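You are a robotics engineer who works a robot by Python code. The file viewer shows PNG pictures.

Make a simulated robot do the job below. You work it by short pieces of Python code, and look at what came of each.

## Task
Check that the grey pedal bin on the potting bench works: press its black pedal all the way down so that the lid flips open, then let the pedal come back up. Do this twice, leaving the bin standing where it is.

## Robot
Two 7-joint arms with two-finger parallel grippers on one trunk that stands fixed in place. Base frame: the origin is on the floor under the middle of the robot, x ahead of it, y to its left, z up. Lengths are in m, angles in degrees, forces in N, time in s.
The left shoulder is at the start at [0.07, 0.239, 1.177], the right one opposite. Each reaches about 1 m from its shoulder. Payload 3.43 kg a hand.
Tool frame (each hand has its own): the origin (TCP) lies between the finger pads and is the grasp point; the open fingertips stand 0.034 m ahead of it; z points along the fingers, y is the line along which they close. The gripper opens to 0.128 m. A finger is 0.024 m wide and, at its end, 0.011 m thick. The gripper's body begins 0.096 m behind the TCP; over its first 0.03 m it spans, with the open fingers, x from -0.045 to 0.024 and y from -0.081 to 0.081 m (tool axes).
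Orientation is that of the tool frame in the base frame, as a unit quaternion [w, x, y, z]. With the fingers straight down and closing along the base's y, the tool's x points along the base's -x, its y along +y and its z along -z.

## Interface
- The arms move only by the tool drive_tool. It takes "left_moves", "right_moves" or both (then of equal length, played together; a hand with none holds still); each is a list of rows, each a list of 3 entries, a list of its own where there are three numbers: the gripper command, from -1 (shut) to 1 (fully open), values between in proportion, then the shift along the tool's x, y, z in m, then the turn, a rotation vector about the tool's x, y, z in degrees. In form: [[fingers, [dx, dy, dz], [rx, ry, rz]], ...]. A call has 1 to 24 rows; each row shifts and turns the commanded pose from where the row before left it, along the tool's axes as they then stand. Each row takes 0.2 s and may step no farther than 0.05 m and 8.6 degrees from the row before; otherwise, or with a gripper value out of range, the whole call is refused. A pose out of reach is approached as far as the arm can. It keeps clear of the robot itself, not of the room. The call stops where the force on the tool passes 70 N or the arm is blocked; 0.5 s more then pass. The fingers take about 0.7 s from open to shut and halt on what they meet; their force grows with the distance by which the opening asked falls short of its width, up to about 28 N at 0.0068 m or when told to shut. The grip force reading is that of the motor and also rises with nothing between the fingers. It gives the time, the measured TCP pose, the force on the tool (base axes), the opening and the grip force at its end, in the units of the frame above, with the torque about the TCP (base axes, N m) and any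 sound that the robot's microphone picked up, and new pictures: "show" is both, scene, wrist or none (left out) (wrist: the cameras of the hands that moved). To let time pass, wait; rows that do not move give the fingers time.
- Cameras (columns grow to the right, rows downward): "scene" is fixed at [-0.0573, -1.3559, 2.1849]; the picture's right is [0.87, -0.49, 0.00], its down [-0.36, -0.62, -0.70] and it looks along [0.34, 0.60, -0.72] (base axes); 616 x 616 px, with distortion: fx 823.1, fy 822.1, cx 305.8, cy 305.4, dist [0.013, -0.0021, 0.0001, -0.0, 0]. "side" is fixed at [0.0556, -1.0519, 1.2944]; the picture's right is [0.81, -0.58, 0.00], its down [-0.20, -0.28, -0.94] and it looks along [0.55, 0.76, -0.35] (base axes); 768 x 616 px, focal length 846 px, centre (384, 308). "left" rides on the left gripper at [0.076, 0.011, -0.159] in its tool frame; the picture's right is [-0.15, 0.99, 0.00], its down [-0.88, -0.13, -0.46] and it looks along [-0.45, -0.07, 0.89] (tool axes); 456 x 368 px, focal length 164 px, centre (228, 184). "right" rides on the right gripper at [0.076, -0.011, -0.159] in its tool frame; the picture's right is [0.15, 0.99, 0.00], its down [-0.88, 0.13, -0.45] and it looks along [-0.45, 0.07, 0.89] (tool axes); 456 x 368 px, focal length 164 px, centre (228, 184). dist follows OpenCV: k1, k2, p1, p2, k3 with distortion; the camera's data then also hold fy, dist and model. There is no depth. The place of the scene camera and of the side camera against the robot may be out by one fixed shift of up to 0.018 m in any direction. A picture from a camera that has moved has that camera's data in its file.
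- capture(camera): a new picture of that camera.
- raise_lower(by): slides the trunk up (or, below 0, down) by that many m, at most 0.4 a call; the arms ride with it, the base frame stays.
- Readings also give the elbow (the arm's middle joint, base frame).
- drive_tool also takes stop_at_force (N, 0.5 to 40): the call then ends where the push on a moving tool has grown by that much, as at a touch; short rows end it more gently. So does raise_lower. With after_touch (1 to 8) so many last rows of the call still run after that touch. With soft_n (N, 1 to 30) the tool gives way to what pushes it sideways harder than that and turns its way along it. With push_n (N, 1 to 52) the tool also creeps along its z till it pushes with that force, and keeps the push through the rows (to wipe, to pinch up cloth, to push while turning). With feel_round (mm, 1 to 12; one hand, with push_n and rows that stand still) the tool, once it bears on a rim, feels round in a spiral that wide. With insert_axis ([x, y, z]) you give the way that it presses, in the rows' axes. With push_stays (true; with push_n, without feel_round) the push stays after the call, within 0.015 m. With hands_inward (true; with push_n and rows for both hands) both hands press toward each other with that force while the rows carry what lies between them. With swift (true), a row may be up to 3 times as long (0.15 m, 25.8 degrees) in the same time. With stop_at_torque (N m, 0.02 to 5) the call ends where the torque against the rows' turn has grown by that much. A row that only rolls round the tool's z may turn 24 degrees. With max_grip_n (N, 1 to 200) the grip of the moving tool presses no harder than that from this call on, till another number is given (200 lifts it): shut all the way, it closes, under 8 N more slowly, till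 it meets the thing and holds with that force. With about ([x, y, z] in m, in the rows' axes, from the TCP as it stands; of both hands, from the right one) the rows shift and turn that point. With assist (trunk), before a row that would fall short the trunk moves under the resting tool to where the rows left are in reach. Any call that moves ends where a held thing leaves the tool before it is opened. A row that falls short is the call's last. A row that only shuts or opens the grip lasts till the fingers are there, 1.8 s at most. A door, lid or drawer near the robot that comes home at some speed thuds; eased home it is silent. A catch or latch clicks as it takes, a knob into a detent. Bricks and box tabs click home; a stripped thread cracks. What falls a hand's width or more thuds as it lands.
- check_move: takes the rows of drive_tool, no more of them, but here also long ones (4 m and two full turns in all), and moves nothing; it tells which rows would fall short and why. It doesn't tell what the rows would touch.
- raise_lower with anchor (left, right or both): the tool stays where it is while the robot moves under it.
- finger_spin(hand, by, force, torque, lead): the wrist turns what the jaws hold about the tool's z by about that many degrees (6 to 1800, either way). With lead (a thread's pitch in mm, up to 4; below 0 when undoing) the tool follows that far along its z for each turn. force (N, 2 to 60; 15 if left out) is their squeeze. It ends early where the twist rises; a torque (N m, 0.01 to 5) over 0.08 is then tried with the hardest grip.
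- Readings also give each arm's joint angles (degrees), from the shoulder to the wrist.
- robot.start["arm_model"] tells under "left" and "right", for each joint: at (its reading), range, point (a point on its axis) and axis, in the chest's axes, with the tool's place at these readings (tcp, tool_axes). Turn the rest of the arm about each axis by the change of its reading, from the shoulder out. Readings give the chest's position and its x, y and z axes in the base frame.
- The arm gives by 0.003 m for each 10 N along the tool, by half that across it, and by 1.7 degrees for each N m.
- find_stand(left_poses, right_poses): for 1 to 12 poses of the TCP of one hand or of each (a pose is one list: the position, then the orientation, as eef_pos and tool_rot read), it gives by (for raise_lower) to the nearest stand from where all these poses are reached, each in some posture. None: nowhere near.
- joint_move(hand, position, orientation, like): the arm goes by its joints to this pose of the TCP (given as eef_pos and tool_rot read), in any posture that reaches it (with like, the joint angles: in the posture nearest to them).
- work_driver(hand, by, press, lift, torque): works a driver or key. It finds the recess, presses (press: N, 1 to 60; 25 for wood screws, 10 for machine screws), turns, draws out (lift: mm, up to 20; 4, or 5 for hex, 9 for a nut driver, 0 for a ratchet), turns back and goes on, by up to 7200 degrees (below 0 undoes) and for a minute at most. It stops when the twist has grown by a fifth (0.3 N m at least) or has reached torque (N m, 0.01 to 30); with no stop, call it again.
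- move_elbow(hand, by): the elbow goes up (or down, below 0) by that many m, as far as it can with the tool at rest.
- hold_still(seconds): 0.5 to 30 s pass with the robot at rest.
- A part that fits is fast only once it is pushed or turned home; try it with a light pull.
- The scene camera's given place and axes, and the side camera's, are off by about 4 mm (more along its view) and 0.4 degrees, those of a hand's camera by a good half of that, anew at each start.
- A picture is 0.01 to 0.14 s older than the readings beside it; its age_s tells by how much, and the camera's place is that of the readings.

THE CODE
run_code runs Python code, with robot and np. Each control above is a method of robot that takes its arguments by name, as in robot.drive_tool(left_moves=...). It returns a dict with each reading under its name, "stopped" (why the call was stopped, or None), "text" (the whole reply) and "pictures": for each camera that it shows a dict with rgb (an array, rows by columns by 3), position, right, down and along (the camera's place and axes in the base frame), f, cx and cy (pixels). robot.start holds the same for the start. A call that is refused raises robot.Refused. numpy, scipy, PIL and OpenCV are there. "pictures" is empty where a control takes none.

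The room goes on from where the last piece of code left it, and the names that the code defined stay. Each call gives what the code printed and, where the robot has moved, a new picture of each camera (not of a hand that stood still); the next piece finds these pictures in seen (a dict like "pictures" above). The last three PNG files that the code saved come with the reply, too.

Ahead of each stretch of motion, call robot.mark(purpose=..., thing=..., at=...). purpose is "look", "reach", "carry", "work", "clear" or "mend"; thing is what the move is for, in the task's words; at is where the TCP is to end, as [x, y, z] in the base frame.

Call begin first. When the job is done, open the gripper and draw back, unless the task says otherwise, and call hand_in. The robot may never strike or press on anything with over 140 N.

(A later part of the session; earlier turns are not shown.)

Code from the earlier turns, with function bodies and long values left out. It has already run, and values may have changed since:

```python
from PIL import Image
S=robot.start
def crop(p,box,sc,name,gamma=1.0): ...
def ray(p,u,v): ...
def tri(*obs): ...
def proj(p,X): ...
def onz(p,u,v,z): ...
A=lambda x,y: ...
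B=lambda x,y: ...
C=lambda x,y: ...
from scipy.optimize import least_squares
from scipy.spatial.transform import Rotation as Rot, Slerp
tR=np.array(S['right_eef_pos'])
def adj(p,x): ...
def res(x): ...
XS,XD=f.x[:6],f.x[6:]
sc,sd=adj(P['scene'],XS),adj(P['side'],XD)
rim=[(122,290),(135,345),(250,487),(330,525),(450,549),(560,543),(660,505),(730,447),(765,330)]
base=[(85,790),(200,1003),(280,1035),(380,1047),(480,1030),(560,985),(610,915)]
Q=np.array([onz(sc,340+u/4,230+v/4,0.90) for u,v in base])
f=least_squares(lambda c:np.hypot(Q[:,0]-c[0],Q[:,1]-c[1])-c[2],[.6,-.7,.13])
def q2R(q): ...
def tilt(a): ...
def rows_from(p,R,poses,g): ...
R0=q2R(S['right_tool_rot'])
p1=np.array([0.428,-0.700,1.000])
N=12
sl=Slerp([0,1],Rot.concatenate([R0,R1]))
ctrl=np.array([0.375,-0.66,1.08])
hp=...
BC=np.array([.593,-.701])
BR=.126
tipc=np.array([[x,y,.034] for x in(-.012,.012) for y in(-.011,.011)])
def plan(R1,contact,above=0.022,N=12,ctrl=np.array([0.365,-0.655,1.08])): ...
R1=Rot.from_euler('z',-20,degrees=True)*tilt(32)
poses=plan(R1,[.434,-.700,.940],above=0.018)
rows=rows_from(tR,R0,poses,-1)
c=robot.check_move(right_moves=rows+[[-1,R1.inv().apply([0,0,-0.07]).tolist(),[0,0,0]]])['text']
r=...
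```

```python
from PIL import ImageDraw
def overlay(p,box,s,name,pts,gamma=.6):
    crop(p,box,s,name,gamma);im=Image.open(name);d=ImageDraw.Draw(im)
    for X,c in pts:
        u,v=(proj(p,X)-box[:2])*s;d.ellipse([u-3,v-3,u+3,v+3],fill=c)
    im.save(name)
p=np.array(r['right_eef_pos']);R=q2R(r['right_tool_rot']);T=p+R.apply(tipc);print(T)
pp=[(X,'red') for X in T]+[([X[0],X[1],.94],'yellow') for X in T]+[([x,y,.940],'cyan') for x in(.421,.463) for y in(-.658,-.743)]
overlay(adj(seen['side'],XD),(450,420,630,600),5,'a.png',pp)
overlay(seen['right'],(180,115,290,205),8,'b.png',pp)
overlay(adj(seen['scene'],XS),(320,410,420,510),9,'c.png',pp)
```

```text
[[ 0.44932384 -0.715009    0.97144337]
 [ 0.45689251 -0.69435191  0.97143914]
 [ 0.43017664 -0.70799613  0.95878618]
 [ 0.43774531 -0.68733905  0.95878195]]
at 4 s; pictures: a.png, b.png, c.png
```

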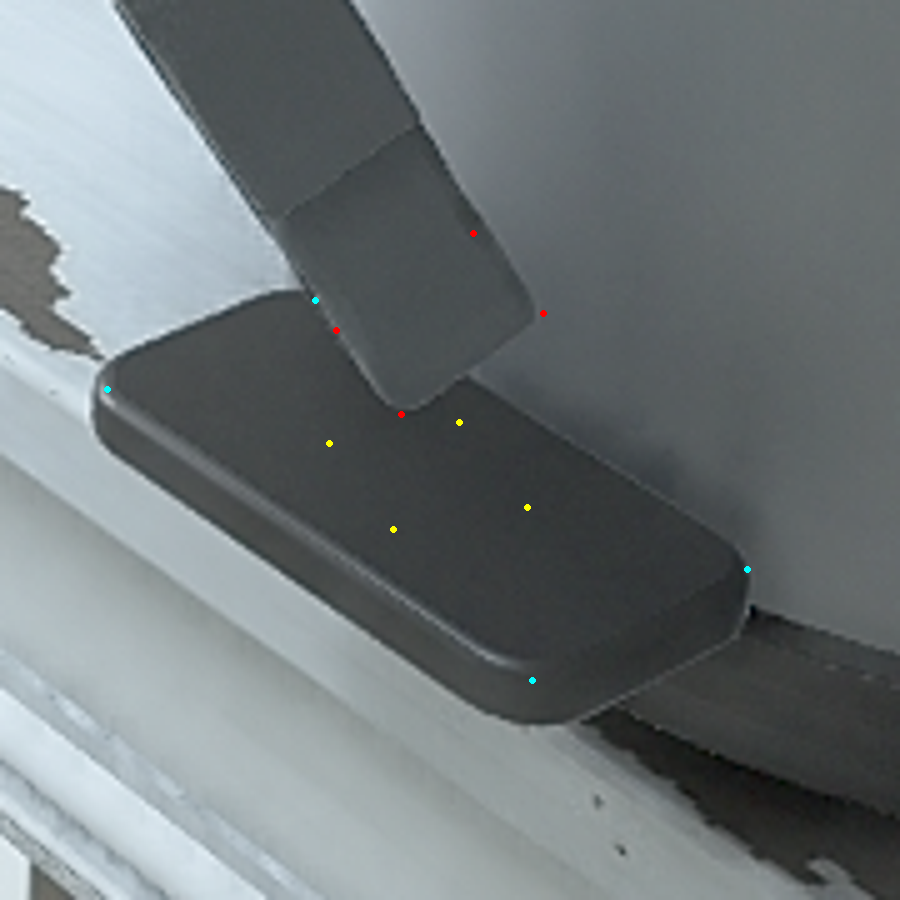

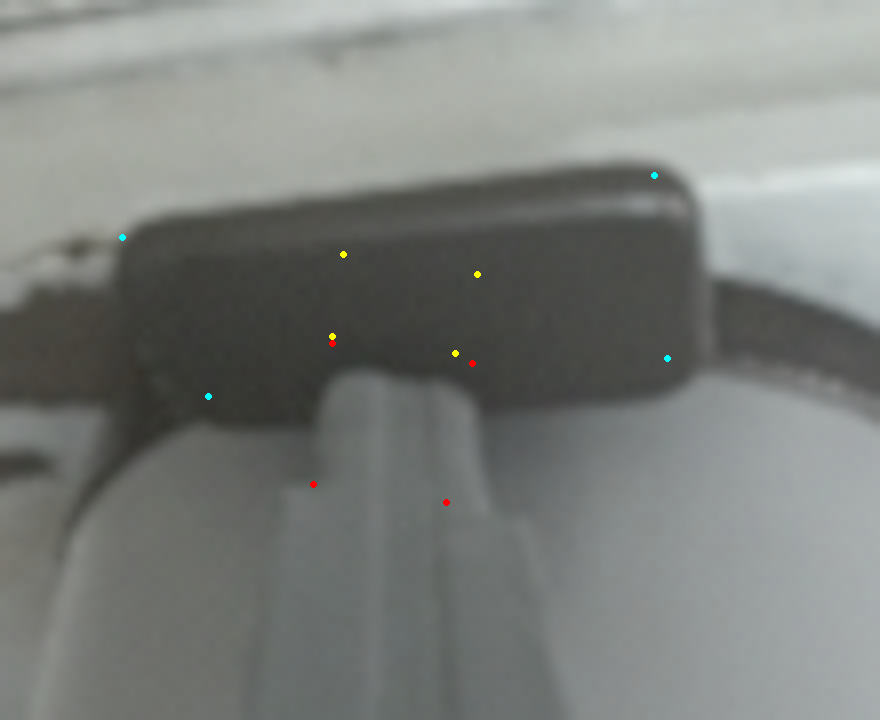

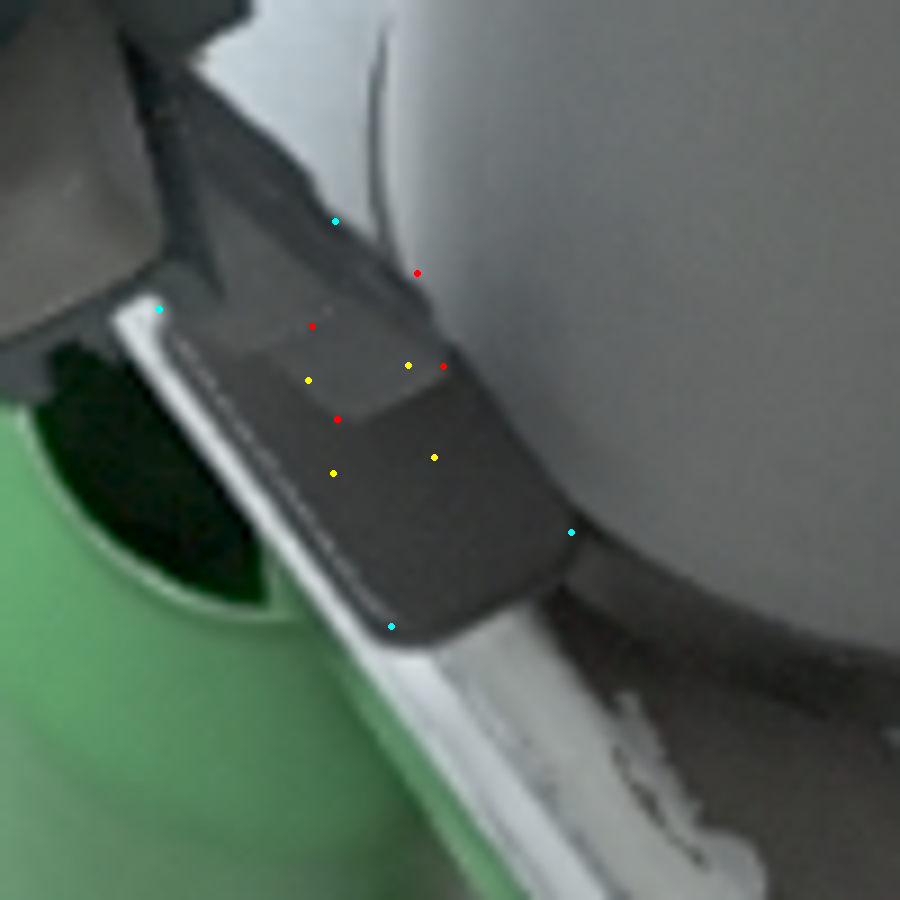

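```python
def vert(steps,dx=0):
    return [[-1,R1.inv().apply([dx,0,s]).tolist(),[0,0,0]] for s in steps]
def rep(r):
    print(r['stopped']);print('\n'.join(l for l in r['text'].split('\n') if not l.startswith(('left','chest','trunk'))))
robot.mark(purpose='work',thing='black pedal of the grey pedal bin',at=[0.4266,-0.697,0.948])
r=robot.drive_tool(right_moves=vert([-.005]*3+[-.003]*8),stop_at_force=22);rep(r)
```

```text
None
time: 6.6
right_eef_pos: [0.4247, -0.6957, 0.9626]
right_tool_rot: [0.276, 0.168, 0.945, -0.049]
right_ft_force: [0.7, -1.4, 10.5]
right_ft_torque: [-0.02, -0.08, -0.02]
right_gripper_width: 0.0
right_gripper_force: 19.0
right_joint angles: [50.6, 110.9, -66.9, 114.8, -103.7, 43.4, -143.1]
right_elbow: [-0.0195, -0.6513, 1.2658]
right joints allow a turn about the tool's z of: [320.0, -30.0]
heard: click
at 7 s; pictures: scene, right, side
```

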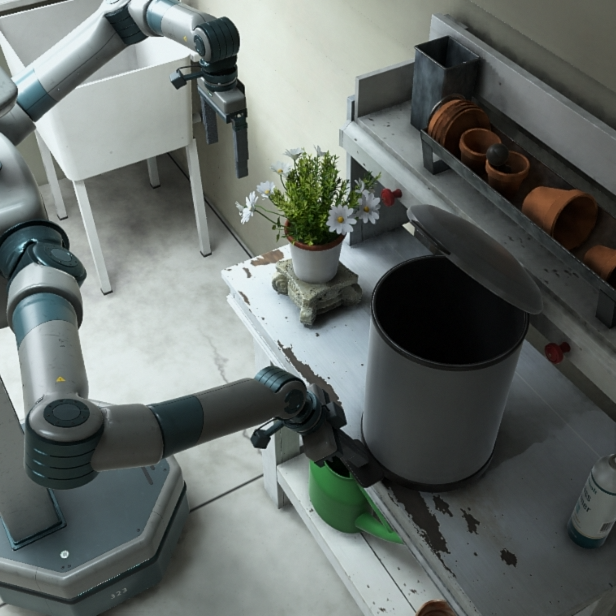

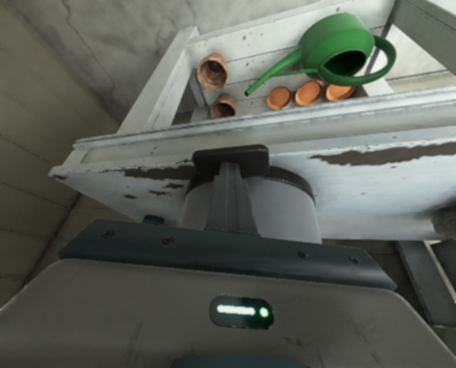

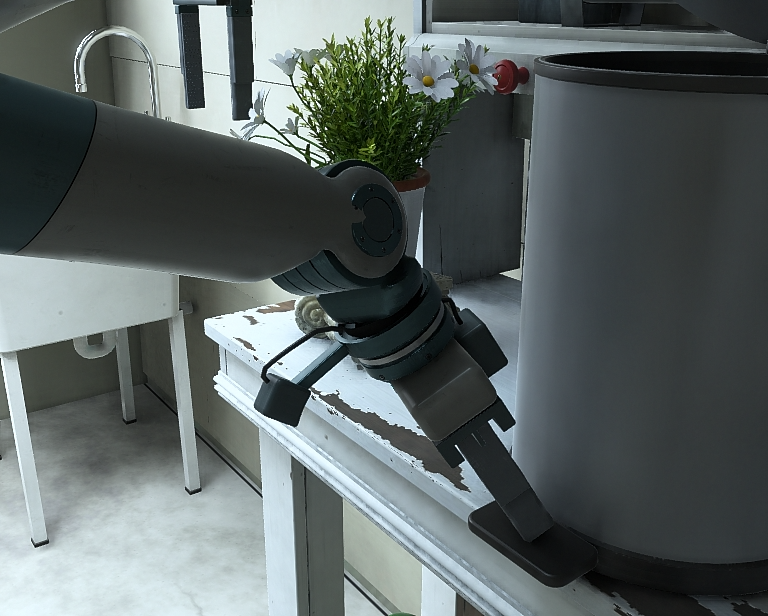

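```python
r=robot.drive_tool(right_moves=vert([-.003]*4+[-.002]*7),stop_at_force=10);rep(r)
```

```text
stopped in row 8 (right hand): the force on the tool changed by as much as was asked; the commanded pose now lies on the row's line, as far along as the tool got
time: 8.8
right_eef_pos: [0.4266, -0.6963, 0.949]
right_tool_rot: [0.278, 0.168, 0.945, -0.048]
right_ft_force: [1.2, -1.2, 2.7]
right_ft_torque: [-0.05, -0.08, 0.04]
right_gripper_width: 0.0
right_gripper_force: 19.2
right_joint angles: [50.1, 110.7, -68.2, 115.0, -105.6, 41.7, -141.5]
right_elbow: [-0.0158, -0.6515, 1.2644]
right joints allow a turn about the tool's z of: [320.0, -30.0]
stopped in row 8 (right hand): the force on the tool changed by as much as was asked; the commanded pose now lies on the row's line, as far along as the tool got
at 9 s; pictures: scene, right, side
```

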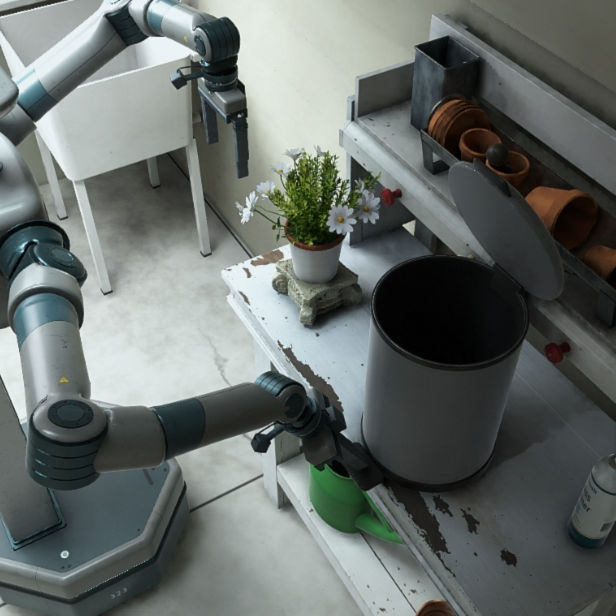

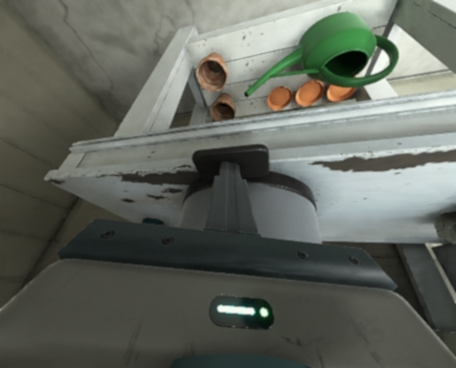

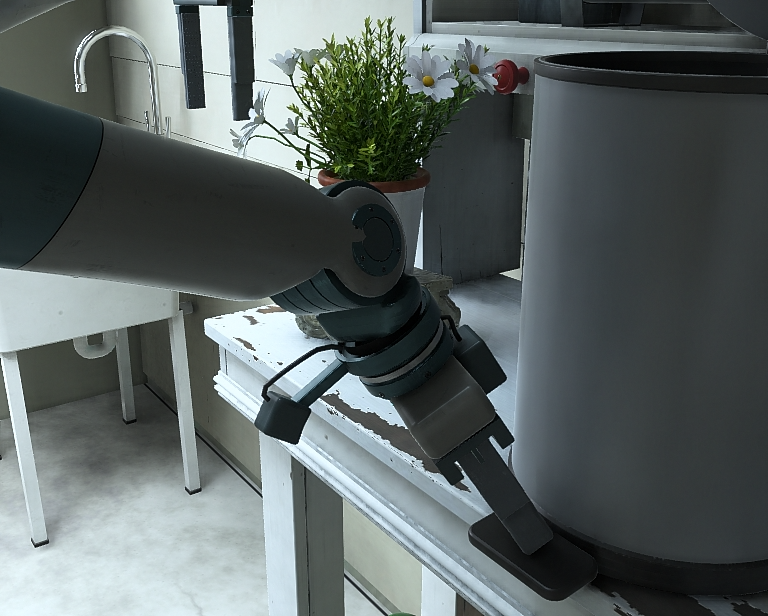

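```python
s1=dict(seen)
crop(seen['scene'],(420,140,580,320),5,'a.png',.6)
crop(seen['side'],(450,470,650,616),5,'b.png',.5)
h=tri((sc,340+686/4,230+180/4),(dict(position=np.array([.72,-.701,3]),right=np.array([1.,0,0]),down=np.array([0,-1.,0]),along=np.array([0,0,-1.]),f=1,cx=0,cy=0),0,0));print(h)
for a in range(30,95,5):
    print(a,proj(sc,np.array([.722,-.702,1.25])+.274*np.array([-np.cos(np.radians(a+1)),0,np.sin(np.radians(a+1))])).round(1))
```

```text
(array([ 0.7189, -0.6997,  1.2532]), [0.0017, 0.0017])
30 [403.3 263. ]
35 [412.3 249.3]
40 [422.4 235.6]
45 [433.4 222.1]
50 [445.3 208.9]
55 [457.9 196.3]
60 [471.1 184.3]
65 [484.8 173.1]
70 [498.7 162.9]
75 [512.6 153.8]
80 [526.5 145.8]
85 [540.2 139.1]
90 [553.5 133.7]
at 9 s; pictures: a.png, b.png
```

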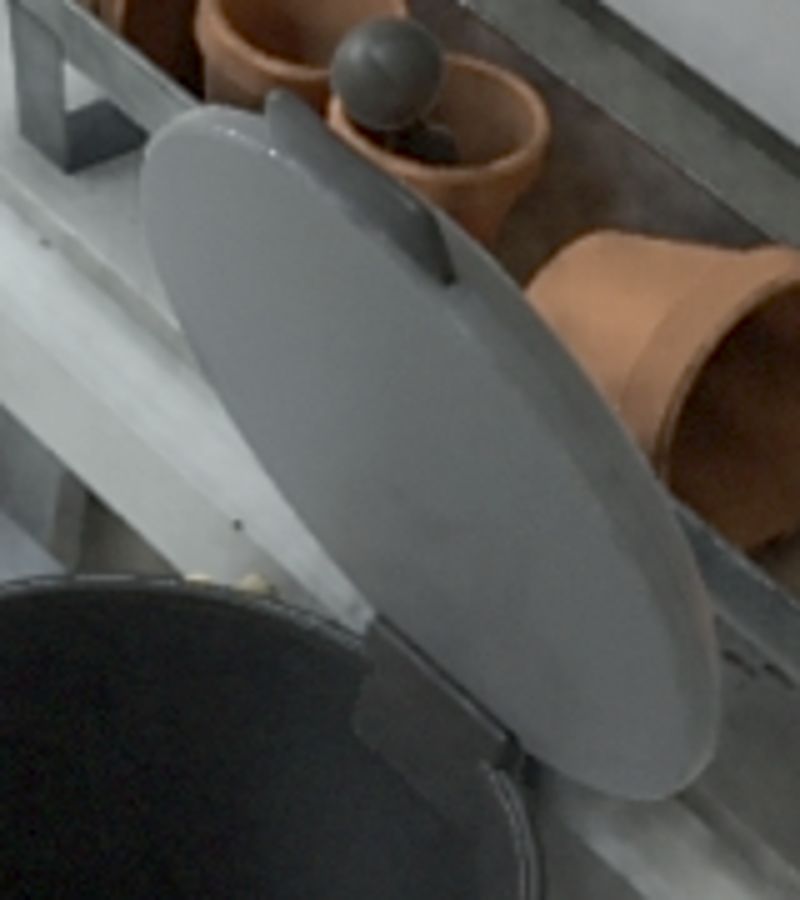

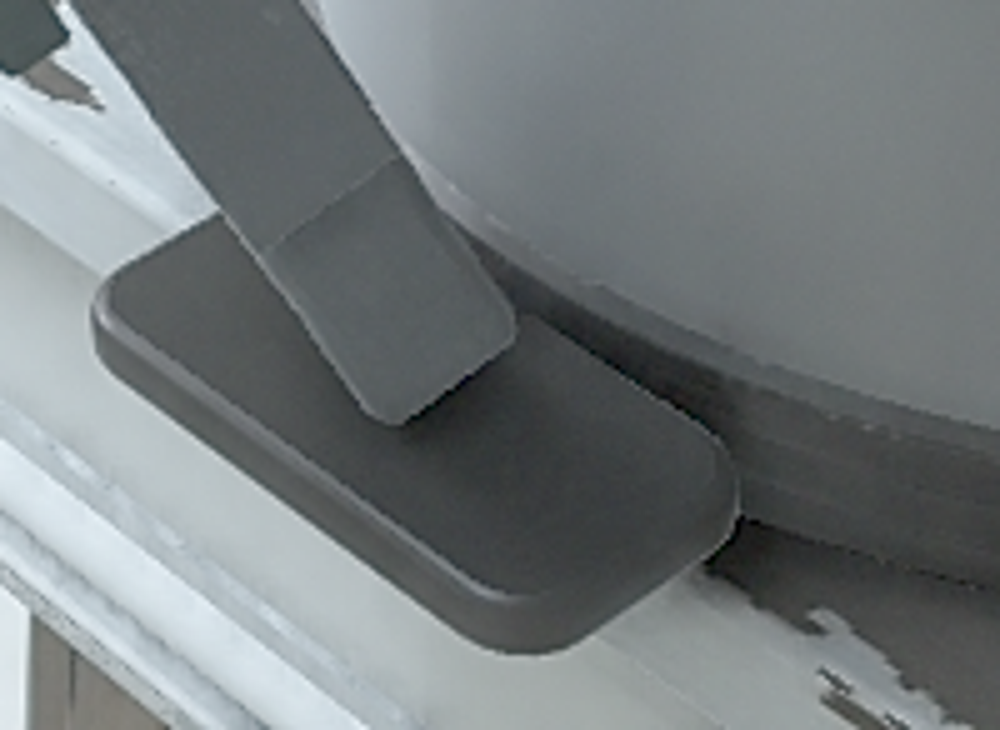

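```python
r=robot.drive_tool(right_moves=vert([-.003,-.003,-.002,0,0]));rep(r)
```

```text
None
time: 9.8
right_eef_pos: [0.4263, -0.696, 0.9488]
right_tool_rot: [0.279, 0.167, 0.944, -0.051]
right_ft_force: [0.5, -0.6, 19.3]
right_mean force: [0.7, -0.87, 17.36]
right_ft_torque: [-0.04, -0.15, -0.01]
right_gripper_width: 0.0
right_gripper_force: 19.3
right_joint angles: [49.8, 110.5, -68.3, 114.8, -106.1, 41.4, -141.3]
right_elbow: [-0.016, -0.6512, 1.2645]
right joints allow a turn about the tool's z of: [320.0, -30.0]
at 10 s; pictures: scene, side
```

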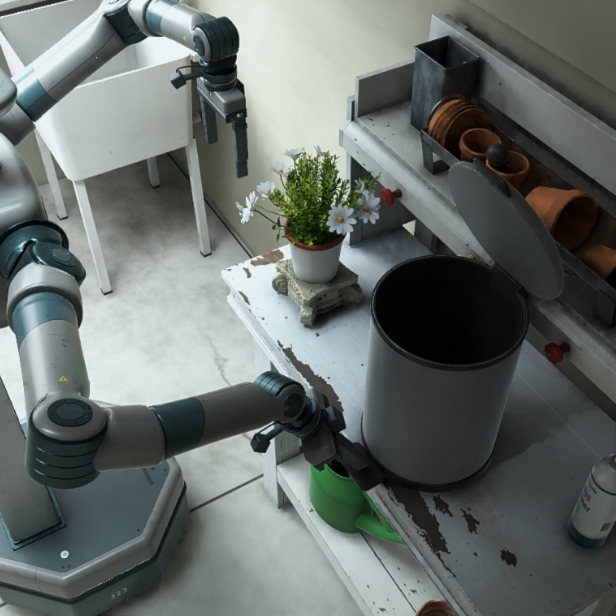

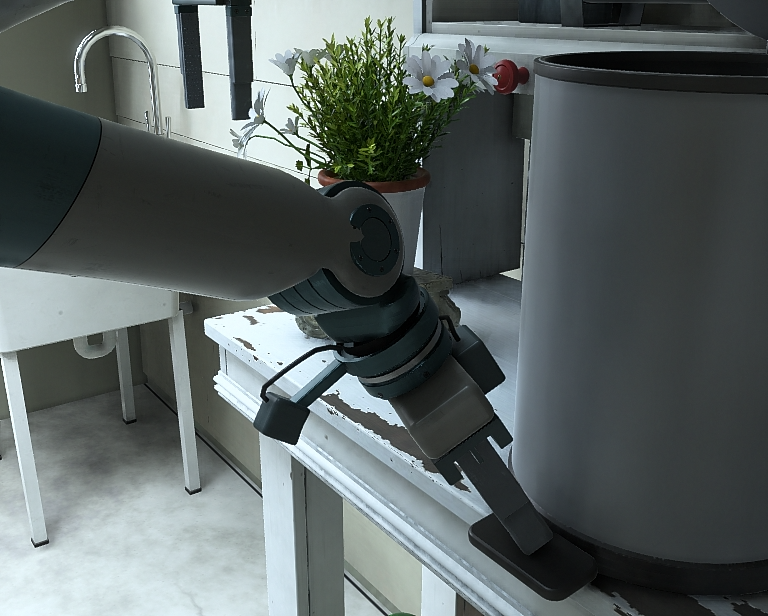

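```python
robot.mark(purpose='work',thing='black pedal of the grey pedal bin (let it come back up)',at=[0.4266,-0.697,0.985])
r=robot.drive_tool(right_moves=vert([.006,.006,.005,.005,.004,.004,.004,.004,.004,.004,0]));rep(r)
```

```text
None
time: 12.2
right_eef_pos: [0.4258, -0.696, 0.9866]
right_tool_rot: [0.271, 0.168, 0.946, -0.049]
right_ft_force: [-0.3, -0.3, -0.6]
right_ft_torque: [0.0, 0.0, -0.01]
right_gripper_width: 0.0
right_gripper_force: 19.8
right_joint angles: [50.0, 112.1, -62.7, 114.9, -99.9, 46.6, -145.3]
right_elbow: [-0.0208, -0.647, 1.2741]
right joints allow a turn about the tool's z of: [320.0, -20.0]
heard: thud
at 12 s; pictures: scene, right, side
```

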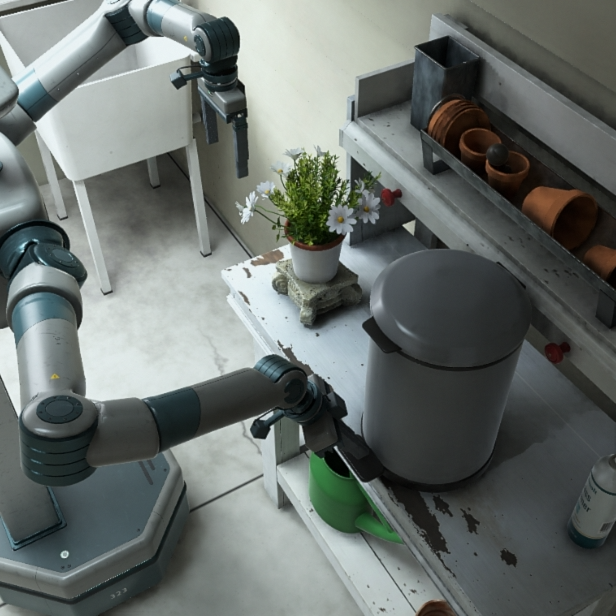

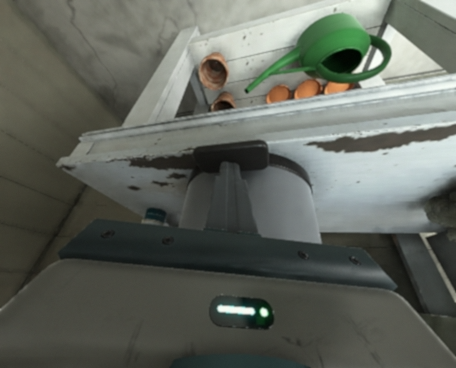

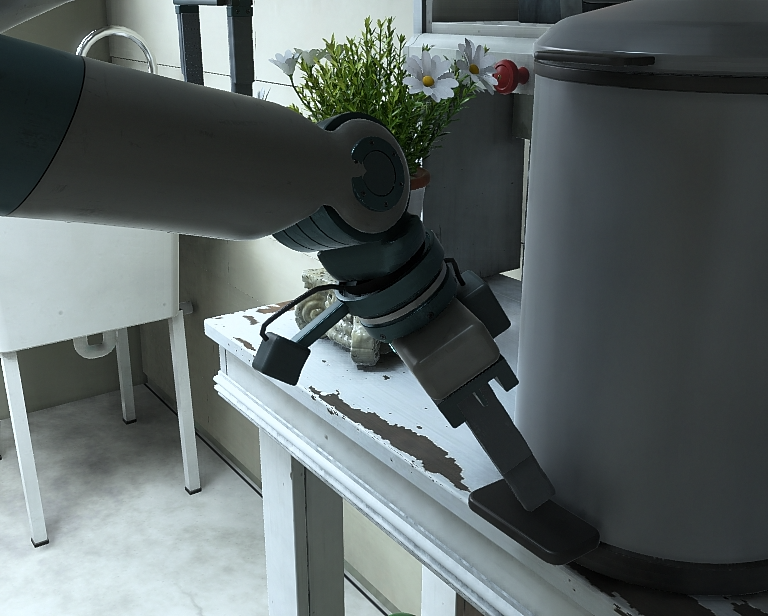

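```python
robot.mark(purpose='work',thing='black pedal of the grey pedal bin',at=[0.4263,-0.696,0.949])
r=robot.drive_tool(right_moves=vert([-.005,-.005]+[-.004]*7+[-.003,-.003,-.002,0,0]),stop_at_force=28);rep(r)
```

```text
None
time: 15.2
right_eef_pos: [0.4245, -0.6968, 0.9502]
right_tool_rot: [0.279, 0.167, 0.944, -0.05]
right_ft_force: [0.2, -0.4, 18.6]
right_mean force: [0.05, -0.55, 17.77]
right_ft_torque: [-0.01, -0.15, -0.02]
right_gripper_width: 0.0
right_gripper_force: 19.7
right_joint angles: [48.7, 110.8, -67.7, 114.8, -105.8, 40.8, -141.3]
right_elbow: [-0.0141, -0.65, 1.2686]
right joints allow a turn about the tool's z of: [320.0, -30.0]
heard: click
at 15 s; pictures: scene, right, side
```

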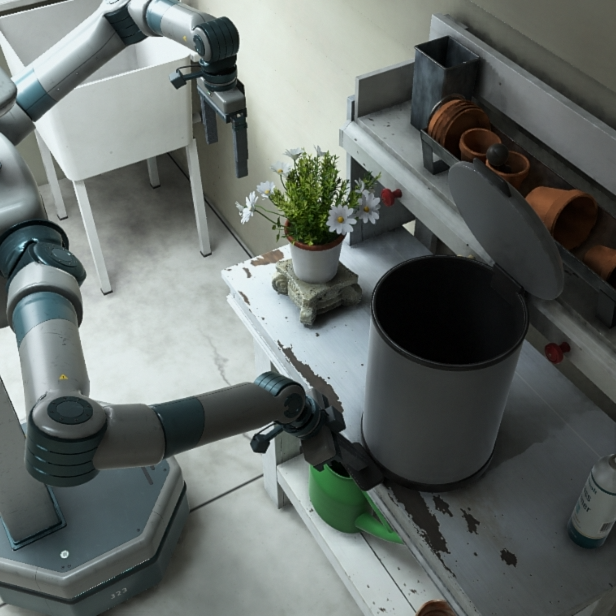

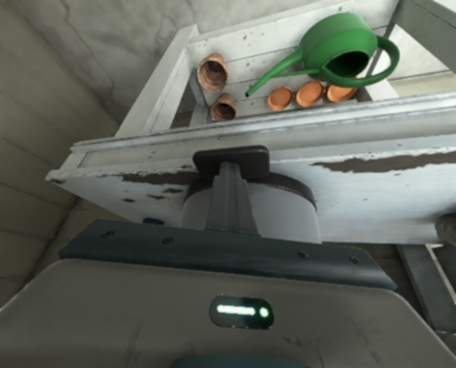

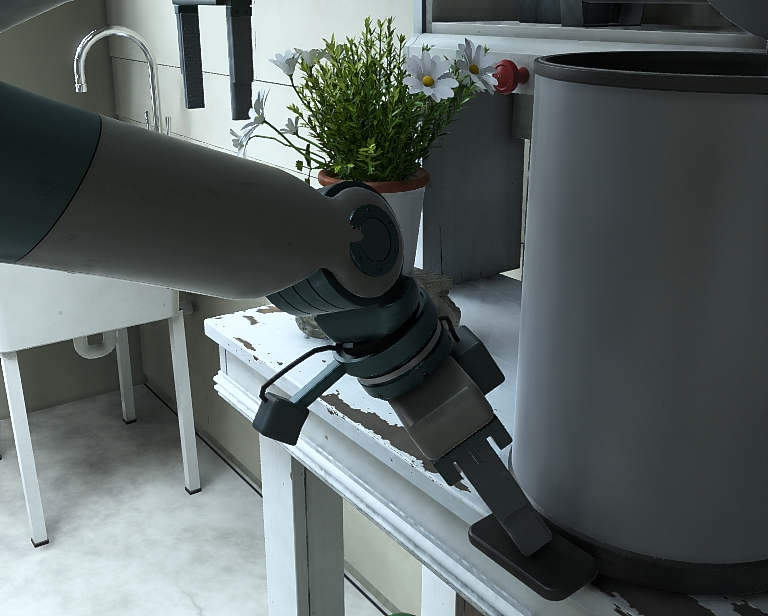

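```python
up=vert([.006,.005,.004,.003,.003]+[.002]*3+[.0015]*6+[.002,.003,.005])
steps=[(-1,[-.008,0,.01]),(-1,[-.018,.004,.018]),(-1,[-.022,.008,.024]),(1,[-.022,.01,.026]),(1,[-.018,.01,.024]),(1,[-.012,.006,.016]),(1,[-.005,.002,.007])]
back=[[g,R1.inv().apply(d).tolist(),[0,0,0]] for g,d in steps]
c=robot.check_move(right_moves=up+back)['text'];print(c)
robot.mark(purpose='work',thing='black pedal of the grey pedal bin (let it come back up)',at=[0.426,-0.696,0.986])
r=robot.drive_tool(right_moves=up);rep(r)
if 'every row' in c and not r['stopped']:
    robot.mark(purpose='clear',thing='grey pedal bin',at=(np.array(r['right_eef_pos'])+np.sum([d for g,d in steps],0)).round(3).tolist())
    r=robot.drive_tool(right_moves=back);rep(r)
```

```text
every row is in reach
None
time: 19.0
right_eef_pos: [0.4239, -0.695, 0.987]
right_tool_rot: [0.271, 0.169, 0.946, -0.049]
right_ft_force: [0.0, 0.3, -0.4]
right_ft_torque: [-0.04, -0.05, -0.01]
right_gripper_width: 0.0
right_gripper_force: 18.9
right_joint angles: [50.2, 112.2, -62.7, 115.0, -99.8, 46.8, -145.4]
right_elbow: [-0.0228, -0.6461, 1.2744]
right joints allow a turn about the tool's z of: [320.0, -20.0]
heard: thud
None
time: 20.9
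right_eef_pos: [0.3186, -0.6563, 1.112]
right_tool_rot: [0.272, 0.168, 0.946, -0.051]
right_ft_force: [0.5, -0.5, 0.5]
right_ft_torque: [-0.02, 0.01, 0.02]
right_gripper_width: 0.1278
right_gripper_force: 0.0
right_joint angles: [56.8, 130.8, -55.3, 125.8, -81.9, 54.7, -154.4]
right_elbow: [-0.1388, -0.5811, 1.3369]
right joints allow a turn about the tool's z of: [350.0, -10.0]
at 21 s; pictures: scene, right, side
```

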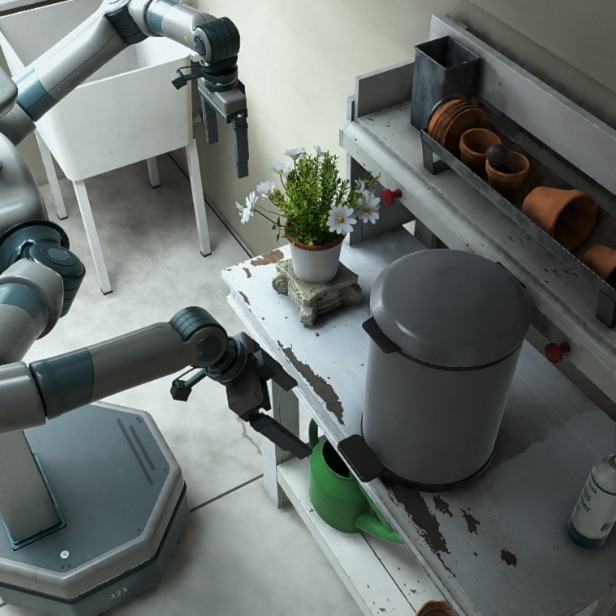

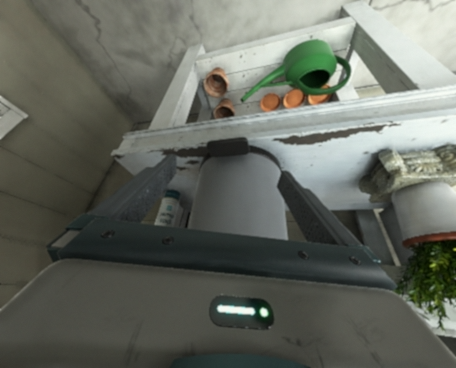

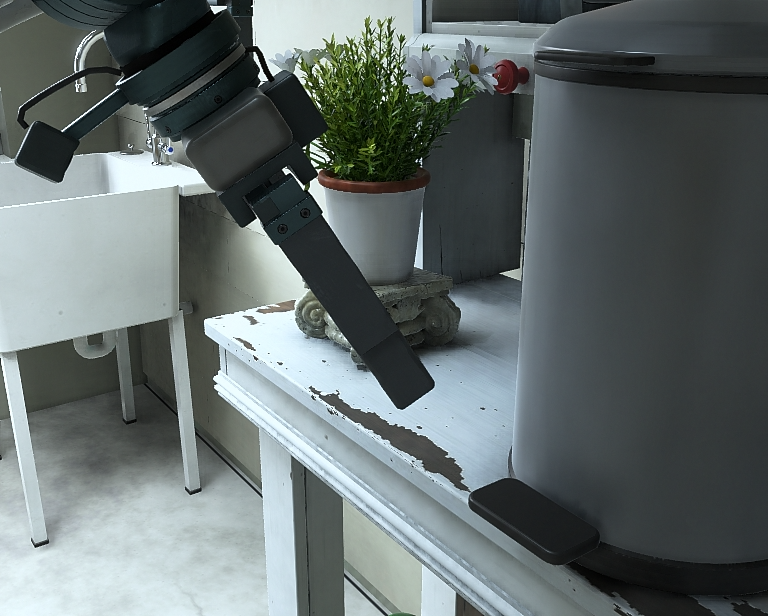

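Request:
hand_in()

```text
Handed in.
```

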